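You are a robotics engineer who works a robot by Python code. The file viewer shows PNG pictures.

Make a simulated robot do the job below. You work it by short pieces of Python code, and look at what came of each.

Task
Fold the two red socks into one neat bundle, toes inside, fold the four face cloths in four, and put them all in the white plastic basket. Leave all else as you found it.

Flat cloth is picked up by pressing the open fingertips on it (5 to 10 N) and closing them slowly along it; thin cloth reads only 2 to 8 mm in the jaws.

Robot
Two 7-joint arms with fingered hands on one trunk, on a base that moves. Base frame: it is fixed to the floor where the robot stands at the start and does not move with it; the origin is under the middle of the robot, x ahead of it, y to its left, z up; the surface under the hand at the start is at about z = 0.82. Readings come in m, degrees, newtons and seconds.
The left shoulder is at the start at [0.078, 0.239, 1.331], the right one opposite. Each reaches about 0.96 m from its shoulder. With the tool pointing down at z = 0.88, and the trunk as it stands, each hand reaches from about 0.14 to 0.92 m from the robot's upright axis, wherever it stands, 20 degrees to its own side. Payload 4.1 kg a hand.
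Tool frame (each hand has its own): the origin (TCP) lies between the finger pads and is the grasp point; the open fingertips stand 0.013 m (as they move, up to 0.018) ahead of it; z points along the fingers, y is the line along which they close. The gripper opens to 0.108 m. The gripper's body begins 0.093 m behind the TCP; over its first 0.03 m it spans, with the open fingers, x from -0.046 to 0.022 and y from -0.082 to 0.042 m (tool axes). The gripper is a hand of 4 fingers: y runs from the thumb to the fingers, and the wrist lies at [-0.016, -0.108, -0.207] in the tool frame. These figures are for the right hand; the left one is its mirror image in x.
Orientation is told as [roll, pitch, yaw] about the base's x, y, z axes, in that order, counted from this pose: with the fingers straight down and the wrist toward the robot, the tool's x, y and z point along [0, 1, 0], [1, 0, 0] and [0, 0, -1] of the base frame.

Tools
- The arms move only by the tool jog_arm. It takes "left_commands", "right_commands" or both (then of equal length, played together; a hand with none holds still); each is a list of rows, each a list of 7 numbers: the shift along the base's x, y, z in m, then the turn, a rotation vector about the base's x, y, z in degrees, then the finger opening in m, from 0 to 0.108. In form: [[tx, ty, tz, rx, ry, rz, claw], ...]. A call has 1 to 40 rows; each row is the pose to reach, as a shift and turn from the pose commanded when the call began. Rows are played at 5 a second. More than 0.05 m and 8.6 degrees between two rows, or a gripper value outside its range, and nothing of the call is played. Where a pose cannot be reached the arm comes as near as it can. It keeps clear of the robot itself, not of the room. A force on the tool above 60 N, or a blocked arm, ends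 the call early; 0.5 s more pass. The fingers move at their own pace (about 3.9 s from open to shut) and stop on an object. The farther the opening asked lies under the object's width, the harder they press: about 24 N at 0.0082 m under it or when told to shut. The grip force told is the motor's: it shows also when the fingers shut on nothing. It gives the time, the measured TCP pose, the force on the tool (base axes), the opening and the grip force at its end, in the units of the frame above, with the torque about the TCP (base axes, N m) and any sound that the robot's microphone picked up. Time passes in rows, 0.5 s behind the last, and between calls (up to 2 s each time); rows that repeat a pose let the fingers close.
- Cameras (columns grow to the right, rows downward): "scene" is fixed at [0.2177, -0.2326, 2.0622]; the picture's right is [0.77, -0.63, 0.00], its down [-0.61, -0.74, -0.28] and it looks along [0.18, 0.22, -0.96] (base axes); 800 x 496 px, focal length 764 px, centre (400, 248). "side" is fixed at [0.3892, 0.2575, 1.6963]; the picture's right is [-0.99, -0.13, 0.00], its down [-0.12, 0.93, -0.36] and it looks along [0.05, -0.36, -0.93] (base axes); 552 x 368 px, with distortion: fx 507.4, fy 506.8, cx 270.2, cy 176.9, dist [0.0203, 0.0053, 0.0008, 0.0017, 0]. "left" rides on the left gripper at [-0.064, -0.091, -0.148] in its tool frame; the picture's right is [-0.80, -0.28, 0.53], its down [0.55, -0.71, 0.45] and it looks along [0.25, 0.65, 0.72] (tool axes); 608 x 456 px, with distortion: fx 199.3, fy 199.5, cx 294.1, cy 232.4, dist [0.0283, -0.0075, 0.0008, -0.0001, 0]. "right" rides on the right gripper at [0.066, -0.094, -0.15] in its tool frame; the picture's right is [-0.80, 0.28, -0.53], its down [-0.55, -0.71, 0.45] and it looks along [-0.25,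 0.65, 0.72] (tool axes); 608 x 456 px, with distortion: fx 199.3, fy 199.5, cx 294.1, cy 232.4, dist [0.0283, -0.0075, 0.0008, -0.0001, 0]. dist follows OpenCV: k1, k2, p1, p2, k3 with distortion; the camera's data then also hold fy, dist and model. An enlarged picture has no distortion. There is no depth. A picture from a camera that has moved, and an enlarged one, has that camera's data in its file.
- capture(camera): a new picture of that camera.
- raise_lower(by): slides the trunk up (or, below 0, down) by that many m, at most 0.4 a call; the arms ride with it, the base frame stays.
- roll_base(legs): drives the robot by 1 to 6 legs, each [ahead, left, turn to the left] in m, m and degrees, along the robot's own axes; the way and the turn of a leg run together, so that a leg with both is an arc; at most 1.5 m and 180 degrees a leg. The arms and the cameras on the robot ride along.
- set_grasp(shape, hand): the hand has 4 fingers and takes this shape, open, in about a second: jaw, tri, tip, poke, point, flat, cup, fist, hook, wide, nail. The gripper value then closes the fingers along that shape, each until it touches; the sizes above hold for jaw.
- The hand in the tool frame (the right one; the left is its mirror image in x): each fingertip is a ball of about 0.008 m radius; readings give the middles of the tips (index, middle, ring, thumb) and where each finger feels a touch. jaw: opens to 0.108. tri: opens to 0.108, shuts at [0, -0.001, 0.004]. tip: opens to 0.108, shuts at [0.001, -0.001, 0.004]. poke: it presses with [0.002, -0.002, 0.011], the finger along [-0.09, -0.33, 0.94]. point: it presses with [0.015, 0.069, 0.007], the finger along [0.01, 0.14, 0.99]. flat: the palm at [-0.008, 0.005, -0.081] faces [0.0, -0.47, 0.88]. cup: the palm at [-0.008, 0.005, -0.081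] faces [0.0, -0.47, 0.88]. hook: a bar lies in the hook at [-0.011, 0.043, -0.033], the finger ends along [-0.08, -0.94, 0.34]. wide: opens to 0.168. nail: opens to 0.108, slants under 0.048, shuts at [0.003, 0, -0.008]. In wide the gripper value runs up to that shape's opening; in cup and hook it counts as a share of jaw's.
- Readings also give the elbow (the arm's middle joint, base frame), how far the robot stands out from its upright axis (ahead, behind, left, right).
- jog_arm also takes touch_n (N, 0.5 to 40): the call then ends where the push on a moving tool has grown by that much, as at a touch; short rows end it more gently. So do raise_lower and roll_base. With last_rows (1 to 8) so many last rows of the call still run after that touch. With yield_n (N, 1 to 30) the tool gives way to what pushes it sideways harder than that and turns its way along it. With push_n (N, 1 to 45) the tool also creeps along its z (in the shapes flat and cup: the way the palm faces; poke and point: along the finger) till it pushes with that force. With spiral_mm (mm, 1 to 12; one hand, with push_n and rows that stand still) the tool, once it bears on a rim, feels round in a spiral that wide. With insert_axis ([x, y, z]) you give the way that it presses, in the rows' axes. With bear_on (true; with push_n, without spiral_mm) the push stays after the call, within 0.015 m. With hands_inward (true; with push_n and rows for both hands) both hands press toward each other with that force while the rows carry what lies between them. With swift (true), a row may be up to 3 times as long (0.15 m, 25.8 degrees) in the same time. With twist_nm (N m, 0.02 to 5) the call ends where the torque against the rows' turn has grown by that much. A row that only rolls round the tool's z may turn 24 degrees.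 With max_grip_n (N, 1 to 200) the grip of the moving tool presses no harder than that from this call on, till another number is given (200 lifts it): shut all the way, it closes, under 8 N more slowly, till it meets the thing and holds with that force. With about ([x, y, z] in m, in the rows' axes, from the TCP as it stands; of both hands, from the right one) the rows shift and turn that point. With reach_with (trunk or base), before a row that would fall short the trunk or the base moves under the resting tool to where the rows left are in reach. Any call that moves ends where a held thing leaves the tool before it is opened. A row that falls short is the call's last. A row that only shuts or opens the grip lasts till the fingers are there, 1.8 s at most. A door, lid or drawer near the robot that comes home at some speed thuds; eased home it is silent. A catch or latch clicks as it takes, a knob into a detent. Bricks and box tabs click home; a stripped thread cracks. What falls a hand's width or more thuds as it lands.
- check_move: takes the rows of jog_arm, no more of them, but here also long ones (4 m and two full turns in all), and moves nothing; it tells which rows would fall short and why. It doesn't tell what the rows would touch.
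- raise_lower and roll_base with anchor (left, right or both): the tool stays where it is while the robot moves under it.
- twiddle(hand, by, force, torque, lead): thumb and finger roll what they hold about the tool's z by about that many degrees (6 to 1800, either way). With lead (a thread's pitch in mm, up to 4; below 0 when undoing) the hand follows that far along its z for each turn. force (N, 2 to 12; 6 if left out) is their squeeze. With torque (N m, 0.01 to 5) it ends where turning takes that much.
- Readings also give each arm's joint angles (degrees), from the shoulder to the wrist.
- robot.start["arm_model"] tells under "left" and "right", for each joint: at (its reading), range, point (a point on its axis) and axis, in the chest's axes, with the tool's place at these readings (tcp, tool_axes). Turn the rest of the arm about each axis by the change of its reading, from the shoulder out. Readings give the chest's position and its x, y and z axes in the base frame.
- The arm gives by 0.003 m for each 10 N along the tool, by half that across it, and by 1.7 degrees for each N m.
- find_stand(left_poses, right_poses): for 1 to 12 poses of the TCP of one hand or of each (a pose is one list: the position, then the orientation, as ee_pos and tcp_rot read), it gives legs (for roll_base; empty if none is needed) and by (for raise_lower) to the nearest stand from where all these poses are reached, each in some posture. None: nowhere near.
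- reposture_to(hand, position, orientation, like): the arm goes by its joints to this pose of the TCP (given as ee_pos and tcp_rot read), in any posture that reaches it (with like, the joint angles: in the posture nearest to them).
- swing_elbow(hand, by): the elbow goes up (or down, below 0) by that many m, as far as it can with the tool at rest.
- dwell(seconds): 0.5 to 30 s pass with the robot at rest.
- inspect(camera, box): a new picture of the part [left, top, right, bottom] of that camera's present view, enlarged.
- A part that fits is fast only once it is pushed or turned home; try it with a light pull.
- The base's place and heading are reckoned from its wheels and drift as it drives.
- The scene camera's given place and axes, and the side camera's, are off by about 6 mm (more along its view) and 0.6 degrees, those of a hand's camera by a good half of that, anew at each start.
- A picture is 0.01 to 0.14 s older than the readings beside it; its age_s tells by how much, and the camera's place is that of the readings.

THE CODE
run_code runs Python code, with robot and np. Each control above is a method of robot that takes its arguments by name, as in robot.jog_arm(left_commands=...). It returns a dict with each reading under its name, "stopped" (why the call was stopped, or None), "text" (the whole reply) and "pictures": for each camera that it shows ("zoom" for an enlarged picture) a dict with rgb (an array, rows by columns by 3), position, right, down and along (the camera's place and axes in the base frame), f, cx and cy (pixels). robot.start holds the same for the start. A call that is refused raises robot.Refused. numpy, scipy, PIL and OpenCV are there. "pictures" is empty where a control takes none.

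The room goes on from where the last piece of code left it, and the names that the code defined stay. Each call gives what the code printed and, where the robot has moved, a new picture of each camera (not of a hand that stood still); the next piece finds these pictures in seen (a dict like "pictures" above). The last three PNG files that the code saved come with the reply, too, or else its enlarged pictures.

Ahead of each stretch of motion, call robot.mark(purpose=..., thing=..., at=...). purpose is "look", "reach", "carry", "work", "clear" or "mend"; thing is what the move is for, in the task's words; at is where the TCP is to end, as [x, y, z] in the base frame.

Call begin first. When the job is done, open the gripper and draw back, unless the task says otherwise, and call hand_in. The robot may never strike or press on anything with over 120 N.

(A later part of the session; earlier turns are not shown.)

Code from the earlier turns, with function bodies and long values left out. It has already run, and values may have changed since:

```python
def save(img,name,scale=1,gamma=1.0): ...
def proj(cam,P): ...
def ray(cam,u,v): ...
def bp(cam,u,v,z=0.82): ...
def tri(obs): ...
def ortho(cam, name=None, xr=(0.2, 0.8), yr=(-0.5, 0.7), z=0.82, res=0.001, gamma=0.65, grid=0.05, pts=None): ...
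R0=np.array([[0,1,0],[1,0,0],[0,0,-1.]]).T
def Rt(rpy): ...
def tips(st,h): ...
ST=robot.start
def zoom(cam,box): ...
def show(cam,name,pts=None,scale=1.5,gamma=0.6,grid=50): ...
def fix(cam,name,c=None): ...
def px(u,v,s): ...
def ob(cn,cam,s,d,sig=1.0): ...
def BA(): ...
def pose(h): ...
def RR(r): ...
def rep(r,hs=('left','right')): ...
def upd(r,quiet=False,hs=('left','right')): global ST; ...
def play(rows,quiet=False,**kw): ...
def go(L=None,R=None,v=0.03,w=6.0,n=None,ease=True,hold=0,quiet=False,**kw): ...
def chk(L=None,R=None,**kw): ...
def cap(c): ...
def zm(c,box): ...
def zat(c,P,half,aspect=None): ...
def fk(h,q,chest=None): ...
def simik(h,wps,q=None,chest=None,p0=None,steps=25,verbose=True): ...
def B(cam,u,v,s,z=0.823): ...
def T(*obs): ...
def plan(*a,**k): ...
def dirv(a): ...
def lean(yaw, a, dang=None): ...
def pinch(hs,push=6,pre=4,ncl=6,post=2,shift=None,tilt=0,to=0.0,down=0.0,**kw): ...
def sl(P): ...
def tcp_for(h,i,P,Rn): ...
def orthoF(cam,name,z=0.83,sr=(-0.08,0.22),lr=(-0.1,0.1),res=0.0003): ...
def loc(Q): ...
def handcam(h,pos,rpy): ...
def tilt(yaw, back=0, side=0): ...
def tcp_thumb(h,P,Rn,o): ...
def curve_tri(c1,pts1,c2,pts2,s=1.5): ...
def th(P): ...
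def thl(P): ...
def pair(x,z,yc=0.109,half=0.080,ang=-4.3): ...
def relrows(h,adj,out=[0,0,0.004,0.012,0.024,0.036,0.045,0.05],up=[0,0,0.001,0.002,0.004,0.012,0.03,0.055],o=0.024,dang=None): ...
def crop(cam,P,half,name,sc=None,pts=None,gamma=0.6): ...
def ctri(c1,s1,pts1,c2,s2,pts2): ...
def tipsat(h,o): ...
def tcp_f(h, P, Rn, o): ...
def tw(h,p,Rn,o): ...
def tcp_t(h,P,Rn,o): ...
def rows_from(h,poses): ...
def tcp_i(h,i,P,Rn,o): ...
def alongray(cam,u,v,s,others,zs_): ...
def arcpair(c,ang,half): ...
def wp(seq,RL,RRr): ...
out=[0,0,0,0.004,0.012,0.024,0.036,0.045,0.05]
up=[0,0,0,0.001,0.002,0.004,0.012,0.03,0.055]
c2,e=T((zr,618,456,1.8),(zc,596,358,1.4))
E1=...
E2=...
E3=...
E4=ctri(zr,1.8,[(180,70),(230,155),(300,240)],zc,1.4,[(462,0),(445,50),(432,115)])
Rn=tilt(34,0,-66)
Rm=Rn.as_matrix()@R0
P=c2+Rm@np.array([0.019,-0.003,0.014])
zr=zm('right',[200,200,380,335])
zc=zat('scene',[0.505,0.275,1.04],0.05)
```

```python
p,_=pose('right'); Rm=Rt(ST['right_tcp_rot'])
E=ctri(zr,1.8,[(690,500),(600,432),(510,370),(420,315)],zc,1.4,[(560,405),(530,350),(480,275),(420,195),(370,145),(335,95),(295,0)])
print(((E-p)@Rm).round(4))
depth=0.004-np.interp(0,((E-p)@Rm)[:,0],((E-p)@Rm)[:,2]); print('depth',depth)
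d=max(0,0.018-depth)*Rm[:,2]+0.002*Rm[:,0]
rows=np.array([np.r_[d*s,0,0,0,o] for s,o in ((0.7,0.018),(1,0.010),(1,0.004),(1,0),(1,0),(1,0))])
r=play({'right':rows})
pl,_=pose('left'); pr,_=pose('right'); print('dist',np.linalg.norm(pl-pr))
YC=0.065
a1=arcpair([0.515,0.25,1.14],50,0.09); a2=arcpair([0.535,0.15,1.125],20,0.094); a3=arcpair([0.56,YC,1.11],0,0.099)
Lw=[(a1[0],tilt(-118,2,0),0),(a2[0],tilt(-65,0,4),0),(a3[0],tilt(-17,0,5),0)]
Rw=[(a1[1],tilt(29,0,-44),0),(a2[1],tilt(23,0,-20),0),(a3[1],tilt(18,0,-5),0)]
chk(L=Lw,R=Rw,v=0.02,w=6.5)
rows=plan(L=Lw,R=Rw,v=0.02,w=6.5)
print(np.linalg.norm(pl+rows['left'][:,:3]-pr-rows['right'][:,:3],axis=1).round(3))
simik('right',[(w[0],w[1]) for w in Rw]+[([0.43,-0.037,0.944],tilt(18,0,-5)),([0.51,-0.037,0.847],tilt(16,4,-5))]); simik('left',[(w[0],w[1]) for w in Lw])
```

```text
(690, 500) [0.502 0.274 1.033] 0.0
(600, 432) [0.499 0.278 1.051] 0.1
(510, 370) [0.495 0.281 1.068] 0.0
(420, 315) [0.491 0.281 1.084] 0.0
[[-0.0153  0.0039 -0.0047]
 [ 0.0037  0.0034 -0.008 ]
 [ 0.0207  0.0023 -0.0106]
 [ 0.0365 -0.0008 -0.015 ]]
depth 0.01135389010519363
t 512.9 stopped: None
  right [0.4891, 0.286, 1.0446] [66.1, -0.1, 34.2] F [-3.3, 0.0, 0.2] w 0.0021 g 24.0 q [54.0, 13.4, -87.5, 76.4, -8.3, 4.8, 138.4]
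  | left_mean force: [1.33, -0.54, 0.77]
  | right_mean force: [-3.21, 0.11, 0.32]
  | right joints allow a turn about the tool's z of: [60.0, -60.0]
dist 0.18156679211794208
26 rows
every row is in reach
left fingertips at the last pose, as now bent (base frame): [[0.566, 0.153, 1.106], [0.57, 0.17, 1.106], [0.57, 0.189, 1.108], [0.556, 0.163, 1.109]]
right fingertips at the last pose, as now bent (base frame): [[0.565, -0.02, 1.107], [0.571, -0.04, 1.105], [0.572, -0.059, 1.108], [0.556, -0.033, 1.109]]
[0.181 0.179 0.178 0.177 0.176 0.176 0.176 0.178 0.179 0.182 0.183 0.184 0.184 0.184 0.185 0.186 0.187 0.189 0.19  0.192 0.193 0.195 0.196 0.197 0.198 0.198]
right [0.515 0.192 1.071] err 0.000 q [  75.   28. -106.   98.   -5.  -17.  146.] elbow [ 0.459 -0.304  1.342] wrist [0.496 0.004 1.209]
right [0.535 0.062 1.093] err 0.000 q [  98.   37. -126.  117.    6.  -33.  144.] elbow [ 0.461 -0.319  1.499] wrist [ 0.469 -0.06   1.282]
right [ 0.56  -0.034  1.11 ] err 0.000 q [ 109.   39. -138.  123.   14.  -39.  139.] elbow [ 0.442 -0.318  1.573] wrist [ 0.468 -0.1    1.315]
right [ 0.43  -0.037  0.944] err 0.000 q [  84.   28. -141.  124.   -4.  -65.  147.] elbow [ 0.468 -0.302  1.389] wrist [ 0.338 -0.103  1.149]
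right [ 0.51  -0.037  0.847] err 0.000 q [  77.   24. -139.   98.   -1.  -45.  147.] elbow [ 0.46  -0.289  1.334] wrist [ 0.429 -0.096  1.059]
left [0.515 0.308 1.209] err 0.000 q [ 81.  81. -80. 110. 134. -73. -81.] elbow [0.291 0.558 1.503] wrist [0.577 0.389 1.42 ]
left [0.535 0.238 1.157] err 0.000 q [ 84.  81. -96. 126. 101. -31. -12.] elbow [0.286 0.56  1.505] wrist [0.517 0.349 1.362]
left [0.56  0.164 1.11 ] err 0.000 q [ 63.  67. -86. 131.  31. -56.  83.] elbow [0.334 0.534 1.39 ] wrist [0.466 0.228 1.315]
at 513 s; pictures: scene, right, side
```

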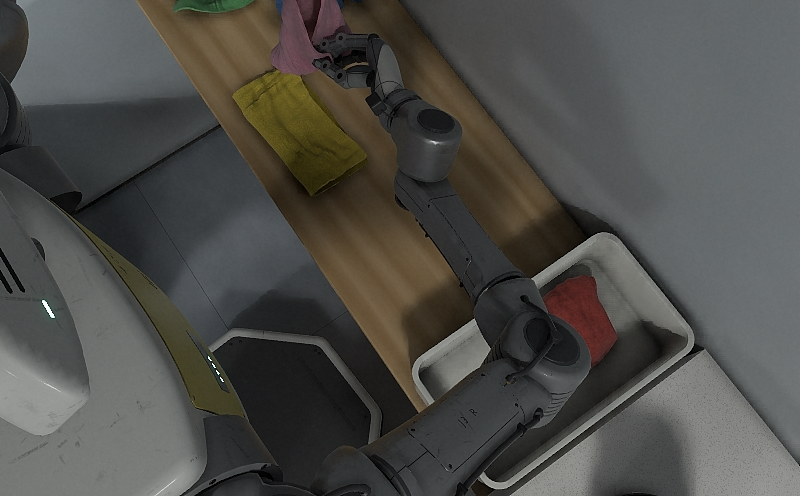

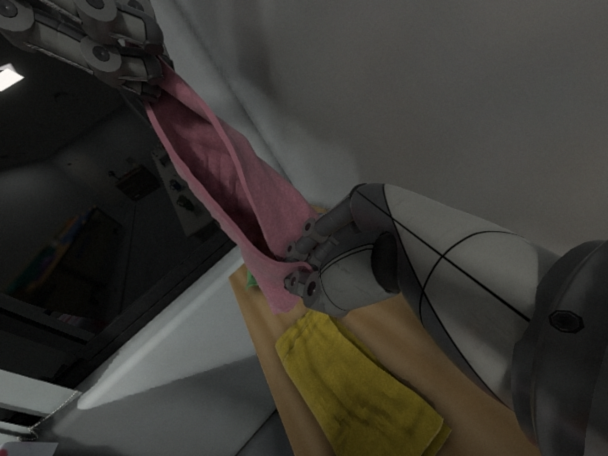

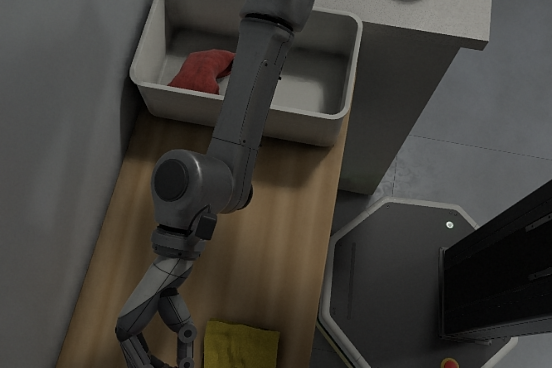

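```python
robot.mark(purpose='work',thing='pink face cloth (spread and fold in half)',at=[0.55,-0.04,0.847])
YC=0.06
a1=arcpair([0.52,0.25,1.14],50,0.088); a2=arcpair([0.55,0.15,1.125],20,0.091); a3=arcpair([0.595,YC,1.10],0,0.095)
Lw=[(a1[0],tilt(-118,2,0),0),(a2[0],tilt(-65,0,4),0),(a3[0],tilt(-19,0,5),0)]
Rw=[(a1[1],tilt(29,0,-44),0),(a2[1],tilt(23,0,-20),0),(a3[1],tilt(19,0,-5),0)]
r=go(L=Lw,R=Rw,v=0.02,w=6.5)
zr=zm('right',[20,100,380,370]); show(zr,'a.png',scale=1.8,gamma=0.5)
zl=zm('left',[230,100,590,370]); show(zl,'b.png',scale=1.8,gamma=0.5)
zs=zat('side',[0.58,0.06,0.97],0.16); show(zs,'c.png',scale=2,gamma=0.6)
```

```text
t 520.4 stopped: None
  left [0.5951, 0.1546, 1.1002] [-5.0, 0.1, -19.1] F [0.3, -0.3, 1.1] w 0.001 g 24.2 q [65.0, 64.1, -86.6, 125.0, 33.9, -51.9, 78.5]
  right [0.5951, -0.0352, 1.0997] [5.2, 0.1, 19.1] F [-2.0, 0.0, 1.3] w 0.0028 g 24.1 q [101.8, 42.8, -128.7, 118.5, 20.8, -39.0, 124.4]
  | left joints allow a turn about the tool's z of: [40.0, -110.0]
  | right joints allow a turn about the tool's z of: [150.0, -360.0]
at 520 s; pictures: scene, right, left, side, a.png, b.png, c.png
```

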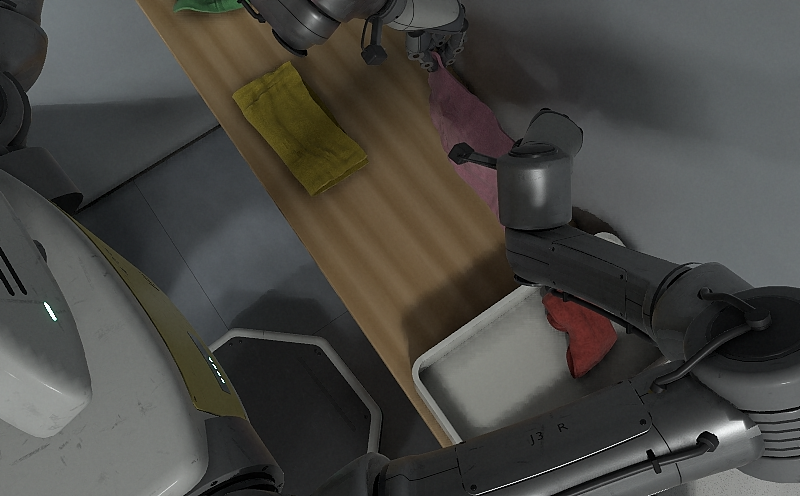

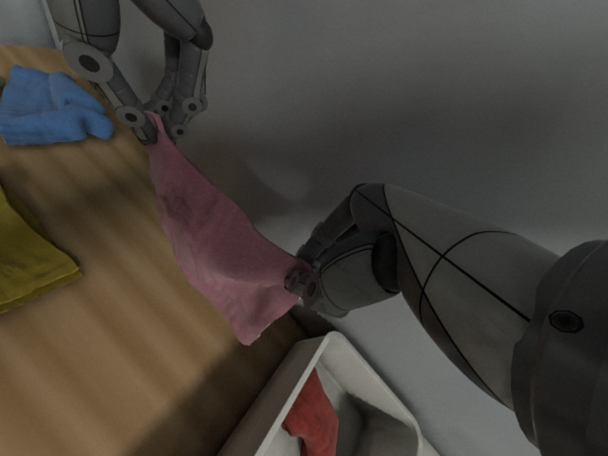

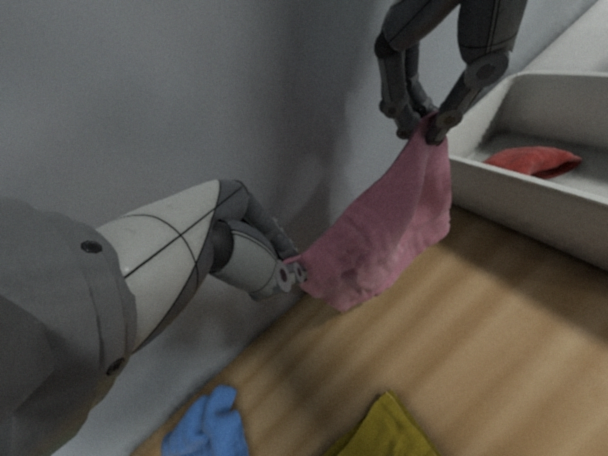

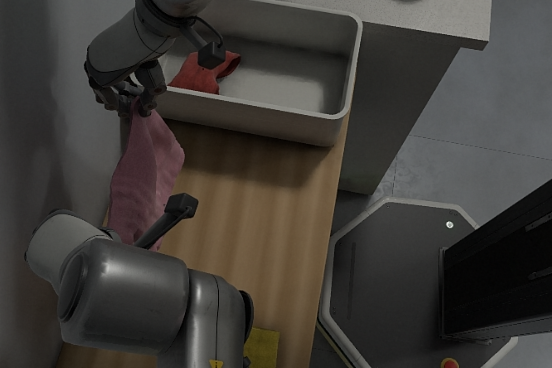

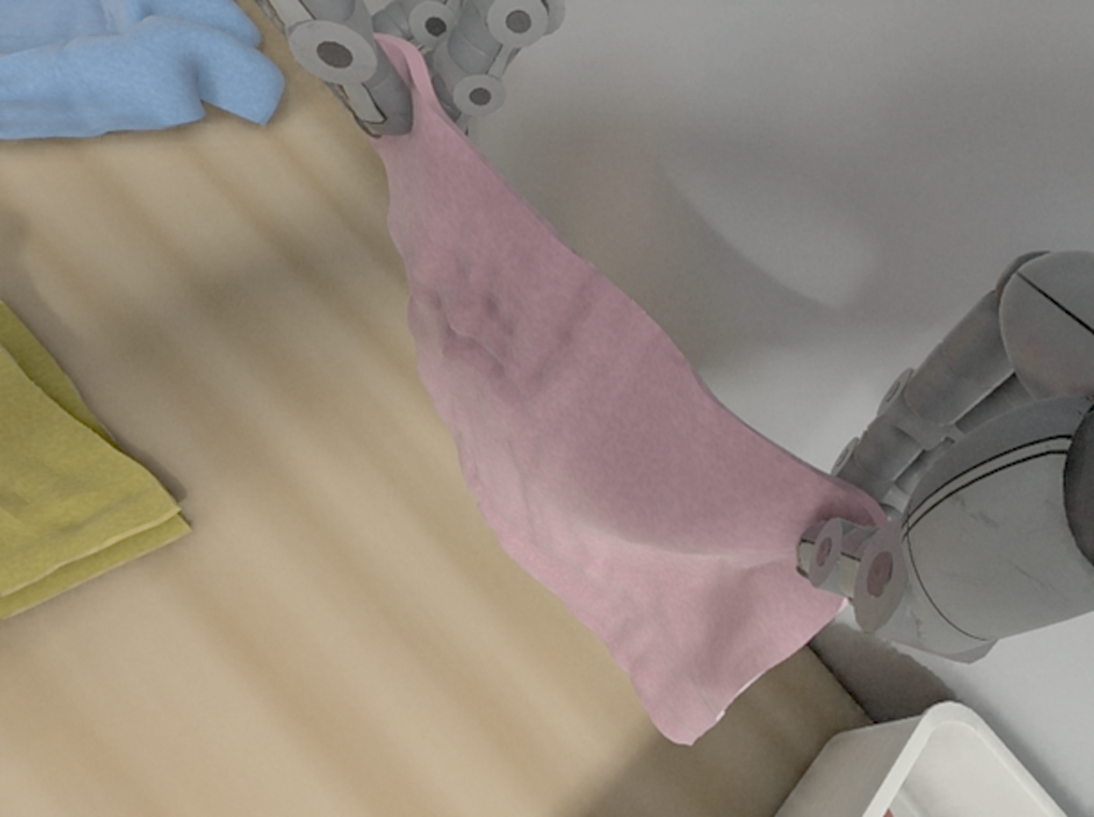

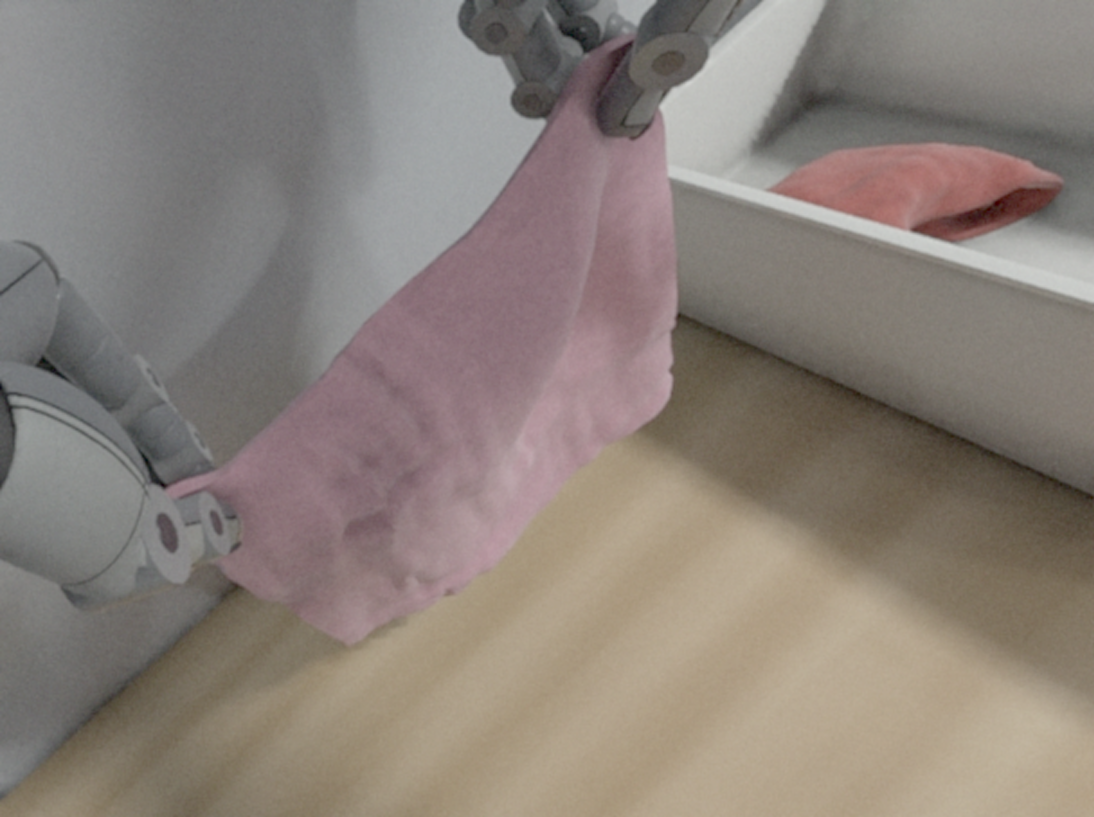

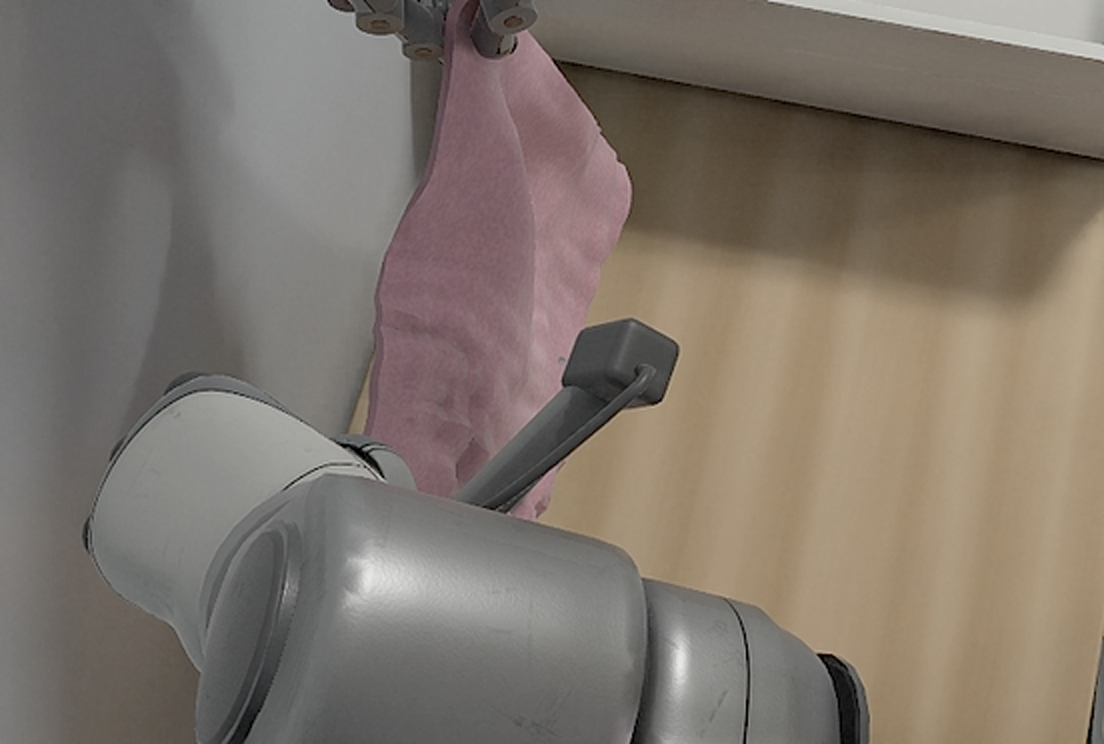

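```python
HALF=0.099; YC=0.06
Lw,Rw=wp([(0.59,1.072),(0.562,1.035),(0.508,0.988),(0.458,0.944)],tilt(-18,0,5),tilt(19,0,-5))
r=go(L=Lw,R=Rw,v=0.014)
zr=zm('right',[20,60,400,345]); show(zr,'a.png',scale=1.8,gamma=0.5)
zs=zat('side',[0.52,0.06,0.86],0.15); show(zs,'b.png',scale=2,gamma=0.6)
zc=zat('scene',[0.52,0.06,0.85],0.16); show(zc,'c.png',scale=1.4,gamma=0.7)
zl=zm('left',[210,60,590,345])
```

```text
t 524.5 stopped: None
  left [0.4582, 0.1589, 0.9435] [-5.1, 0.1, -18.2] F [0.2, 0.1, 1.7] w 0.001 g 24.3 q [38.4, 59.4, -90.7, 125.9, -1.1, -55.2, 89.8]
  right [0.4581, -0.0392, 0.9442] [4.7, -0.2, 18.6] F [-1.0, -0.4, -0.1] w 0.0028 g 24.5 q [73.8, 36.9, -126.6, 121.7, -0.9, -63.0, 128.4]
  | left joints allow a turn about the tool's z of: [340.0, -70.0]
  | right joints allow a turn about the tool's z of: [80.0, -360.0]
at 525 s; pictures: scene, right, left, side, a.png, b.png, c.png
```

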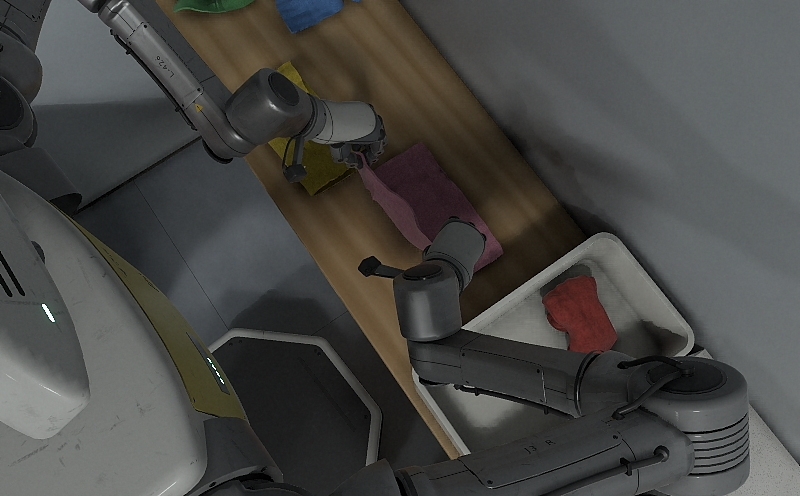

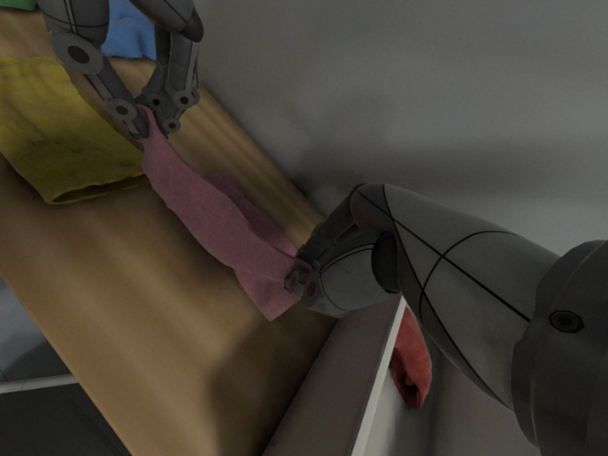

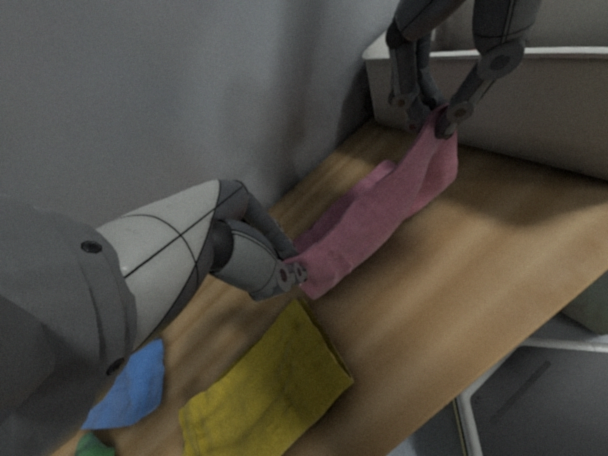

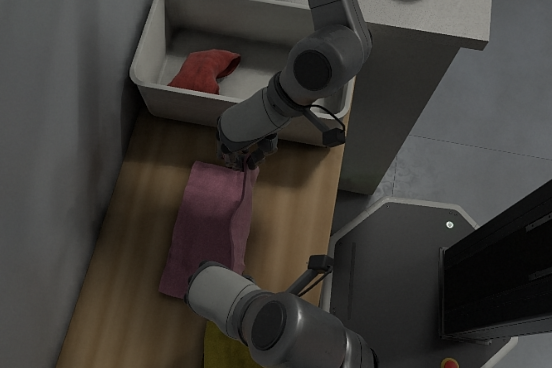

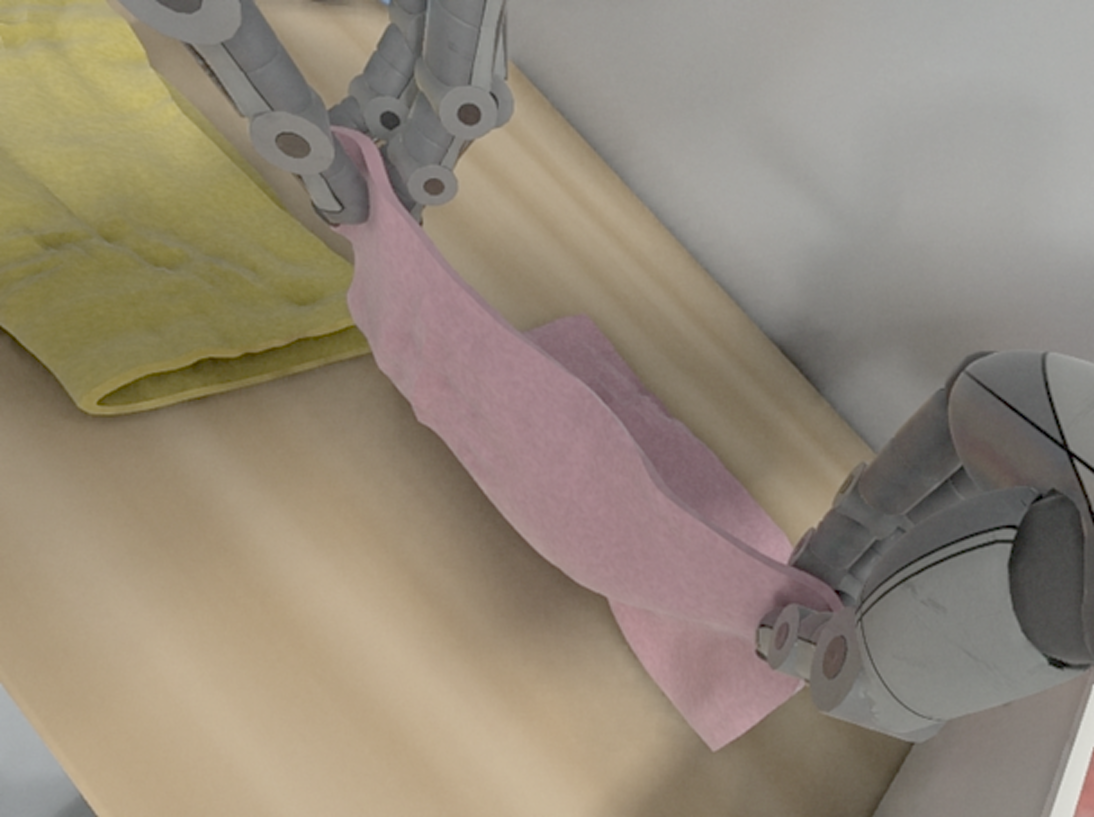

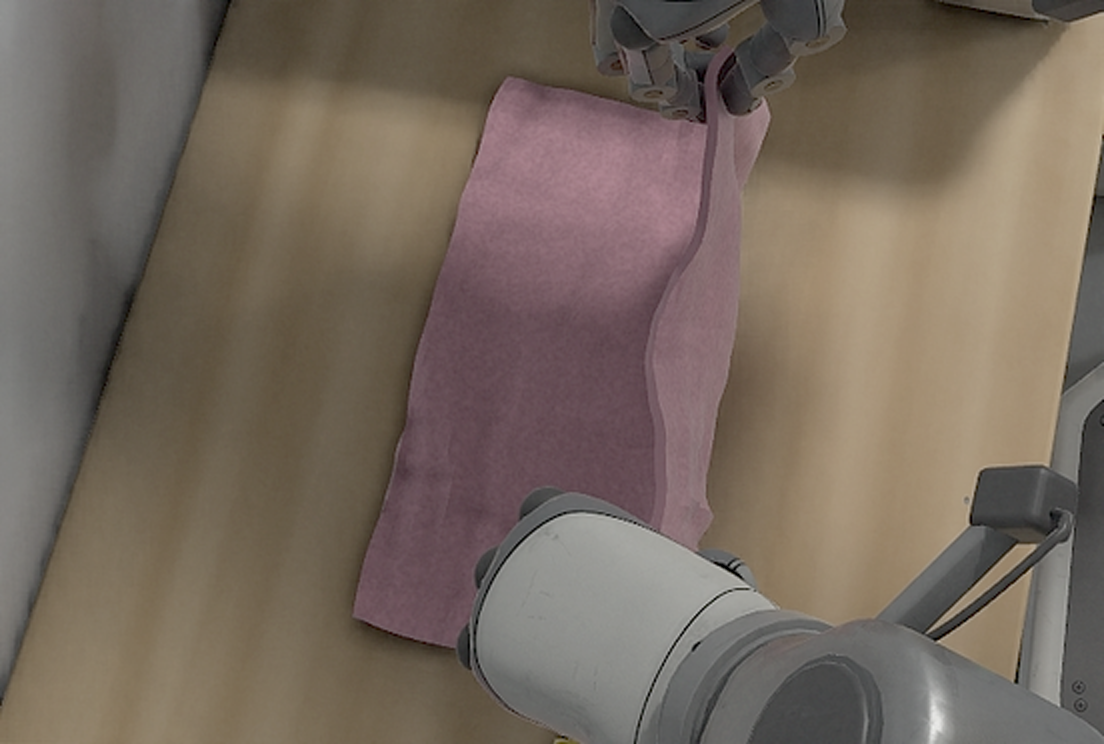

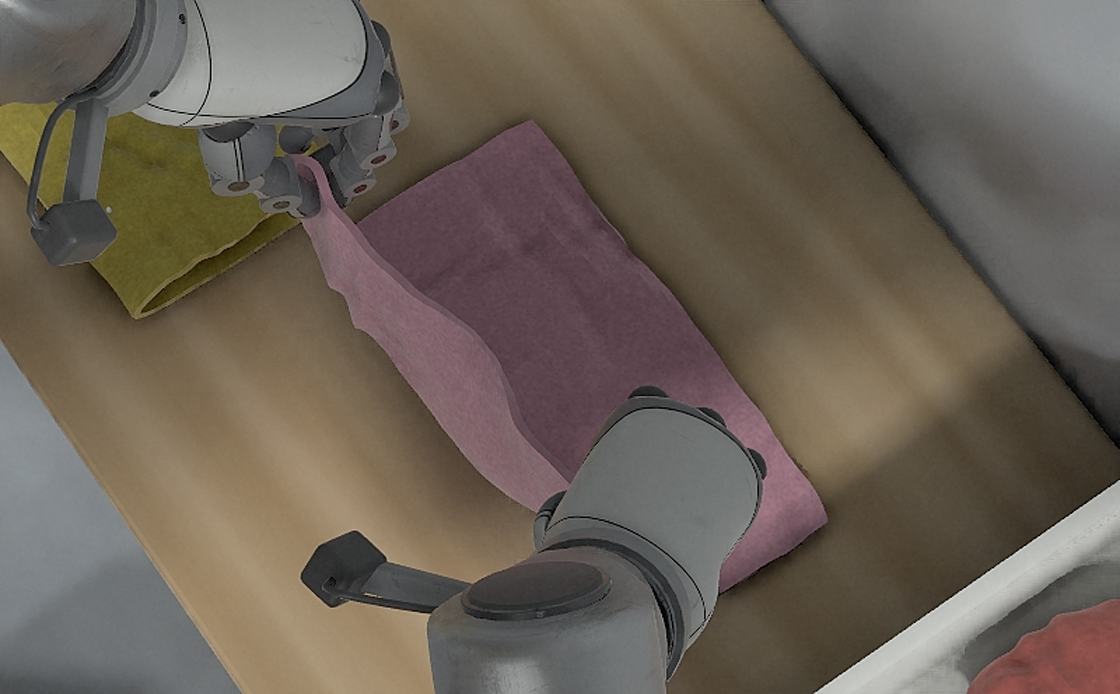

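```python
for uv in [(531,120),(680,305),(828,520),(722,590),(360,222)]: print(uv,B(zc,*uv,1.4,0.824).round(4))
for uv in [(353,617),(418,360),(508,78),(700,122),(455,648)]: print(uv,B(zs,*uv,2,0.824).round(4))
print('r cam',B(zr,585,316,1.8,0.824).round(4))
pl,_=pose('left'); pr,_=pose('right')
E=ctri(zr,1.8,[(340,130),(372,150),(400,205),(470,285),(560,365),(650,470)],zc,1.4,[(290,157),(315,163),(335,205),(380,255),(430,300),(475,335),(505,385),(525,440),(570,485)]); print((E-pl).round(3))
E=ctri(zr,1.8,[(835,605),(810,578),(740,540),(680,505)],zs,2,[(735,50),(715,65),(712,120),(705,210),(680,270),(652,340),(655,420)]); print((E-pr).round(3))
show(zl,'a.png',scale=1.8,gamma=0.5)
```

```text
(531, 120) [0.5891 0.1653 0.824 ]
(680, 305) [0.584  0.0477 0.824 ]
(828, 520) [ 0.5693 -0.0761  0.824 ]
(722, 590) [ 0.5093 -0.0708  0.824 ]
(360, 222) [0.4921 0.1757 0.824 ]
(353, 617) [0.5889 0.163  0.824 ]
(418, 360) [0.5833 0.0535 0.824 ]
(508, 78) [ 0.5684 -0.0795  0.824 ]
(700, 122) [ 0.48   -0.0696  0.824 ]
(455, 648) [0.5452 0.1699 0.824 ]
r cam [0.5934 0.1659 0.824 ]
(340, 130) [0.462 0.17  0.954] 0.2
(372, 150) [0.46  0.151 0.962] 0.1
(400, 205) [0.46  0.14  0.951] 0.3
(470, 285) [0.463 0.111 0.944] 0.2
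(560, 365) [0.471 0.077 0.938] 0.1
(650, 470) [0.463 0.028 0.943] 0.3
[[ 0.004  0.011  0.011]
 [ 0.002 -0.008  0.018]
 [ 0.002 -0.019  0.008]
 [ 0.005 -0.047  0.   ]
 [ 0.013 -0.082 -0.006]
 [ 0.005 -0.131 -0.001]]
(835, 605) [ 0.463 -0.041  0.961] 0.2
(810, 578) [ 0.462 -0.03   0.963] 0.2
(740, 540) [ 0.461 -0.008  0.954] 0.0
(680, 505) [0.461 0.013 0.945] 0.2
[[ 0.005 -0.002  0.017]
 [ 0.004  0.009  0.019]
 [ 0.003  0.031  0.01 ]
 [ 0.002  0.052  0.001]]
at 525 s; pictures: a.png
```

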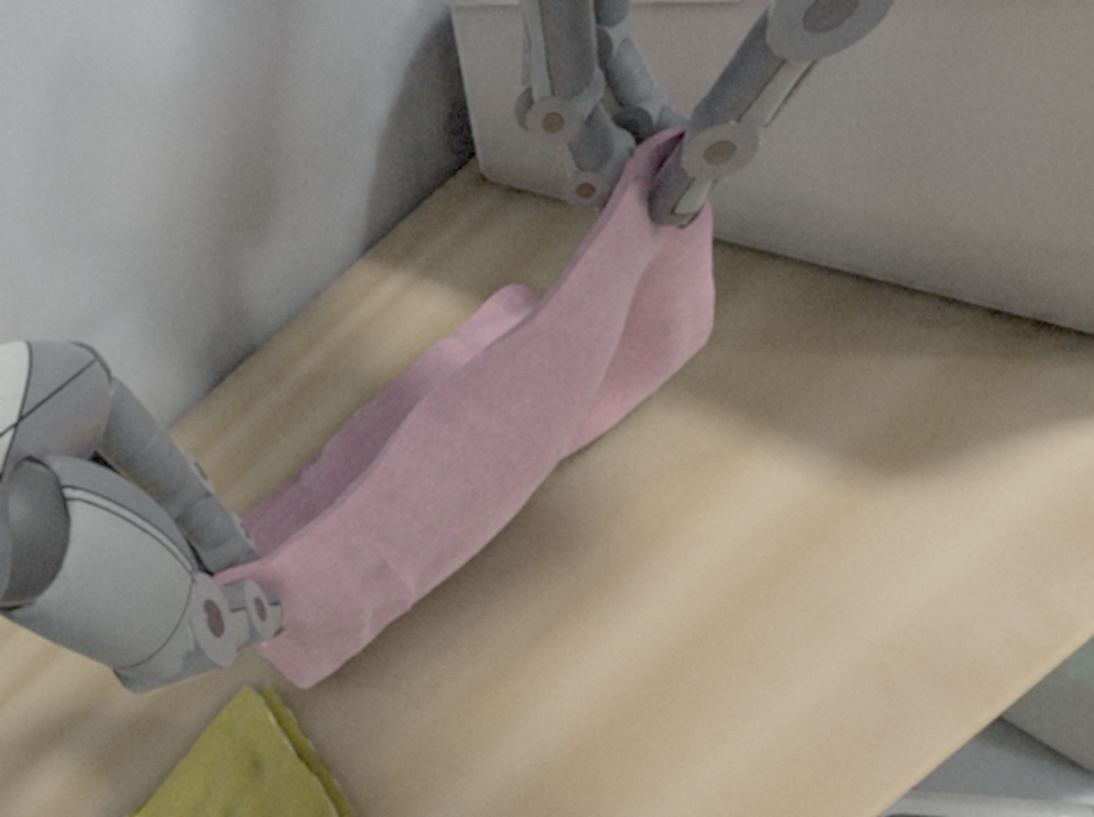

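```python
Lw=[];Rw=[]
for (x,z),yc,an,hf in zip([(0.490,0.907),(0.524,0.877),(0.551,0.847)],[0.056,0.051,0.0485],[-2.5,-4.5,-5.5],[0.101,0.1025,0.103]):
    a,b=pair(x,z,yc,hf,an); Lw.append((a,tilt(-18,4,5),0)); Rw.append((b,tilt(13,4,-5),0))
r=go(L=Lw,R=Rw,v=0.011)
zr=zm('right',[20,60,400,345]); show(zr,'a.png',scale=1.8,gamma=0.5)
zs=zat('side',[0.52,0.05,0.84],0.15); show(zs,'b.png',scale=2,gamma=0.6)
zc=zat('scene',[0.52,0.05,0.84],0.16); show(zc,'c.png',scale=1.4,gamma=0.7)
```

```text
t 528.2 stopped: None
  left [0.5611, 0.1512, 0.8471] [-4.7, 3.8, -18.0] F [-1.1, 0.0, 0.8] w 0.001 g 23.9 q [43.3, 46.5, -91.4, 97.3, 9.9, -40.3, 84.6]
  right [0.5407, -0.0537, 0.847] [5.2, 4.1, 13.3] F [-2.5, -0.5, -0.7] w 0.0028 g 24.2 q [67.4, 32.1, -123.9, 96.5, 4.7, -45.3, 127.3]
  | left joints allow a turn about the tool's z of: [350.0, -140.0]
  | right joints allow a turn about the tool's z of: [130.0, -360.0]
at 528 s; pictures: scene, right, left, side, a.png, b.png, c.png
```

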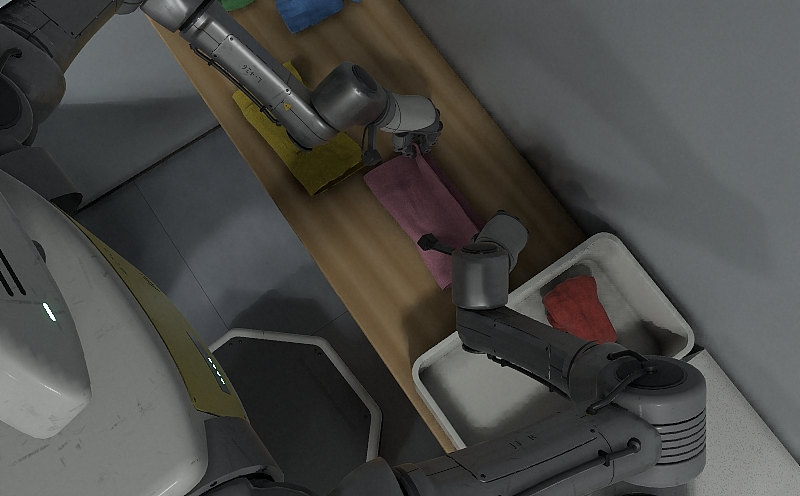

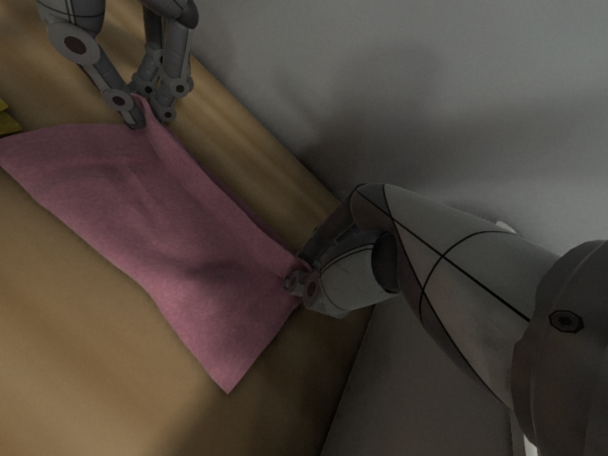

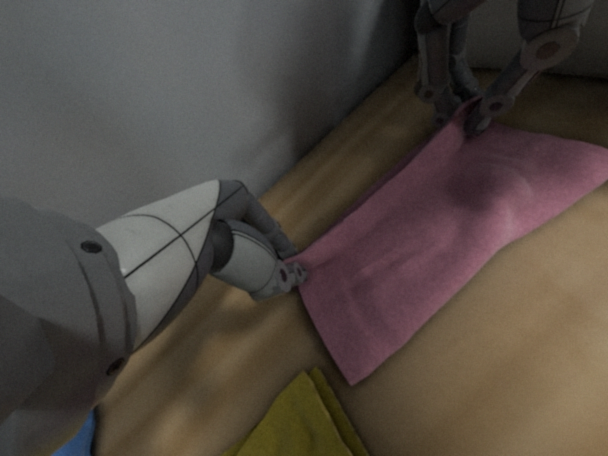

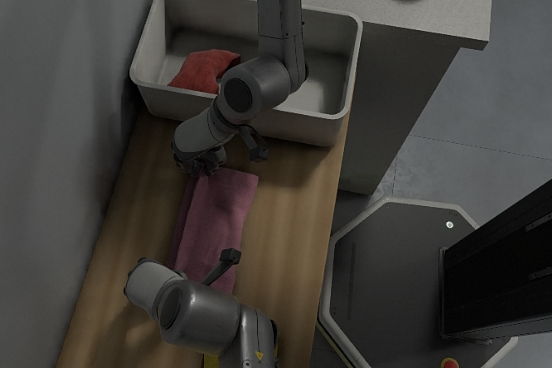

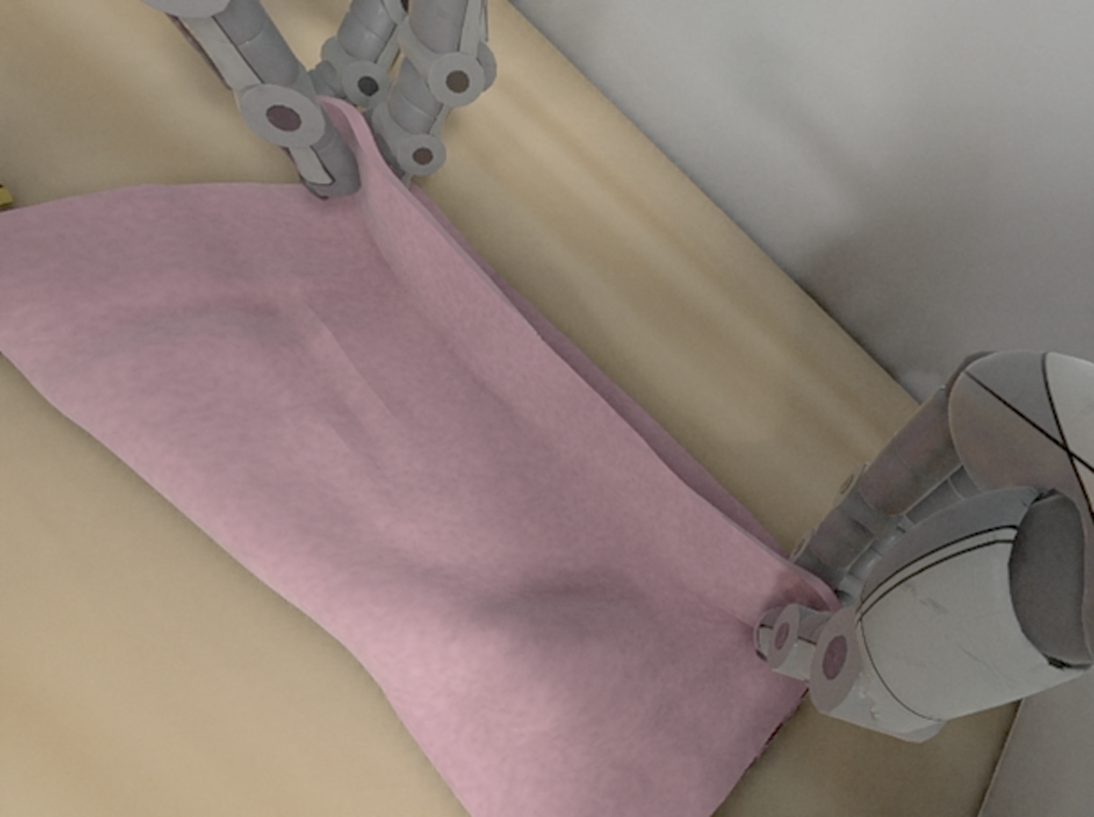

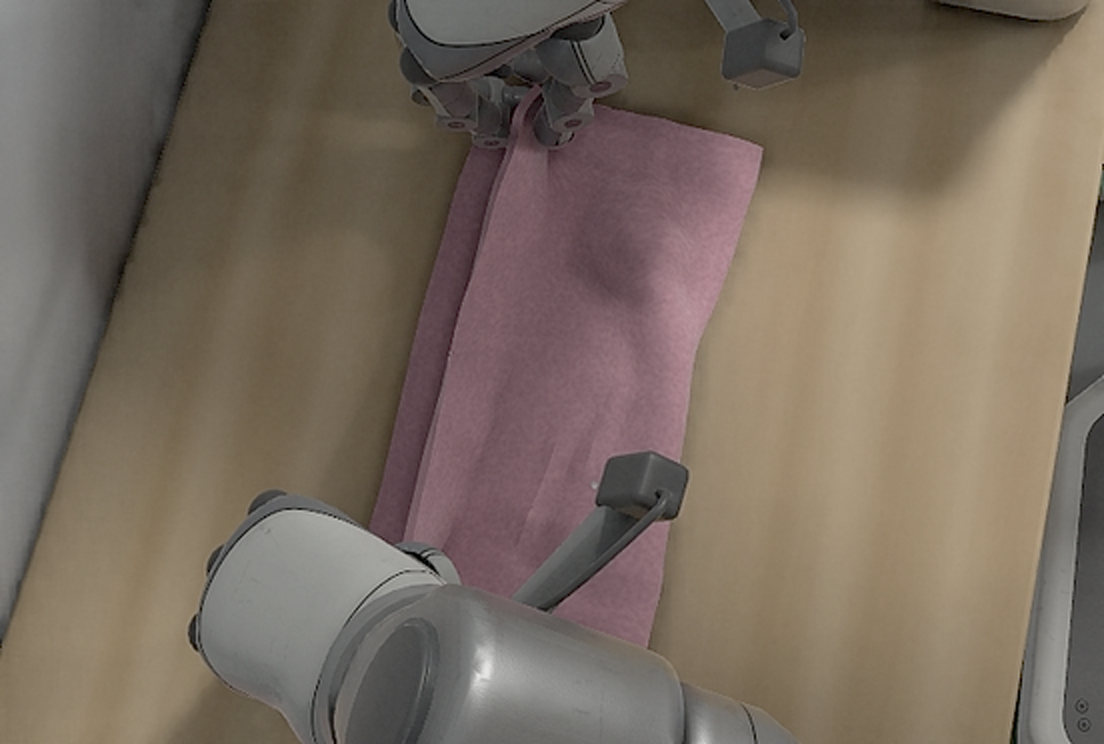

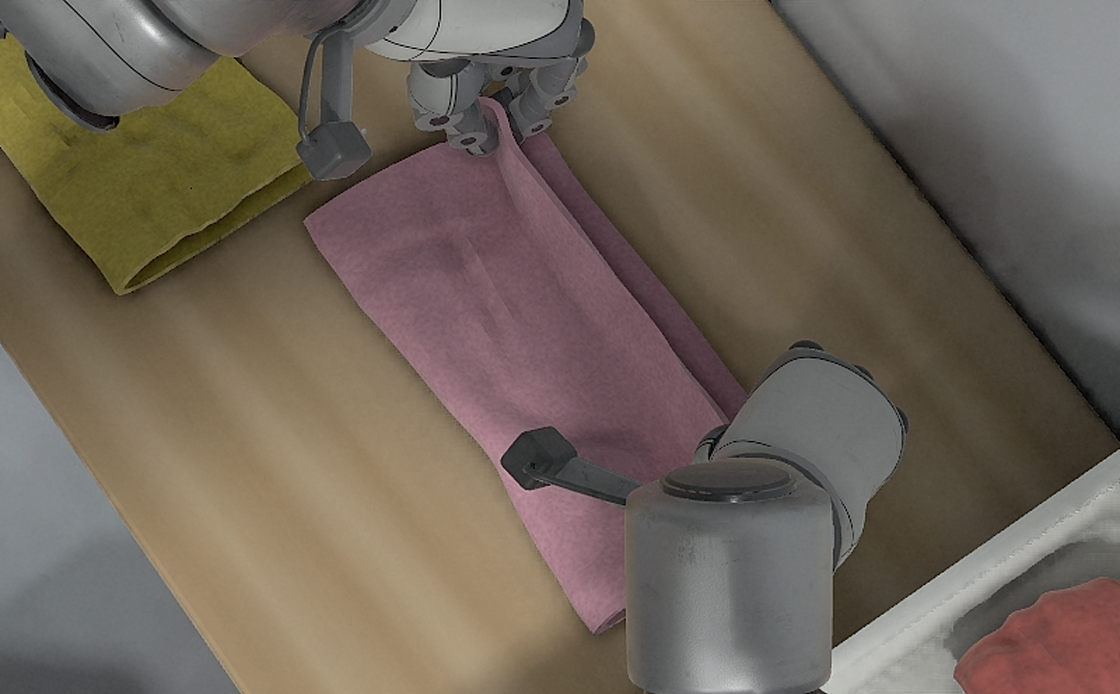

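```python
print(B(zc,305,220,1.4,0.828).round(4),B(zc,400,355,1.4,0.828).round(4),B(zc,490,460,1.4,0.828).round(4),B(zc,597,632,1.4,0.828).round(4))
robot.mark(purpose='clear',thing='pink face cloth',at=[0.59,-0.058,0.90])
rows={h:relrows(h,[0,0,0],out,up,0.024,dang=-5)[2:] for h in ('left','right')}
r=play(rows)
zc=zat('scene',[0.52,0.05,0.84],0.16); zs=zat('side',[0.52,0.05,0.84],0.15)
ortho(zs,'a.png',xr=(0.41,0.65),yr=(-0.12,0.23),z=0.827,res=0.0004,grid=0.02)
ortho(cap('right'),'b.png',xr=(0.41,0.65),yr=(-0.12,0.23),z=0.827,res=0.0004,grid=0.02,gamma=0.5)
ortho(zc,'c.png',xr=(0.41,0.65),yr=(-0.12,0.23),z=0.827,res=0.0004,grid=0.02)
```

```text
[0.4697 0.1772 0.828 ] [0.4627 0.0966 0.828 ] [0.4631 0.0308 0.828 ] [ 0.4496 -0.0625  0.828 ]
t 531.1 stopped: None
  left [0.6106, 0.1465, 0.9023] [-4.7, 3.8, -17.9] F [0.0, -0.4, 0.4] w 0.0241 g 0.0 q [52.6, 48.0, -92.9, 98.9, 20.5, -40.6, 81.6]
  right [0.59, -0.0579, 0.9017] [5.2, 4.0, 13.3] F [-1.0, 1.1, 0.0] w 0.0241 g 0.0 q [76.1, 34.4, -125.1, 98.2, 11.8, -40.4, 125.4]
  | left joints allow a turn about the tool's z of: [130.0, -140.0]
  | right joints allow a turn about the tool's z of: [130.0, -140.0]
at 531 s; pictures: scene, right, left, side, a.png, b.png, c.png
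```

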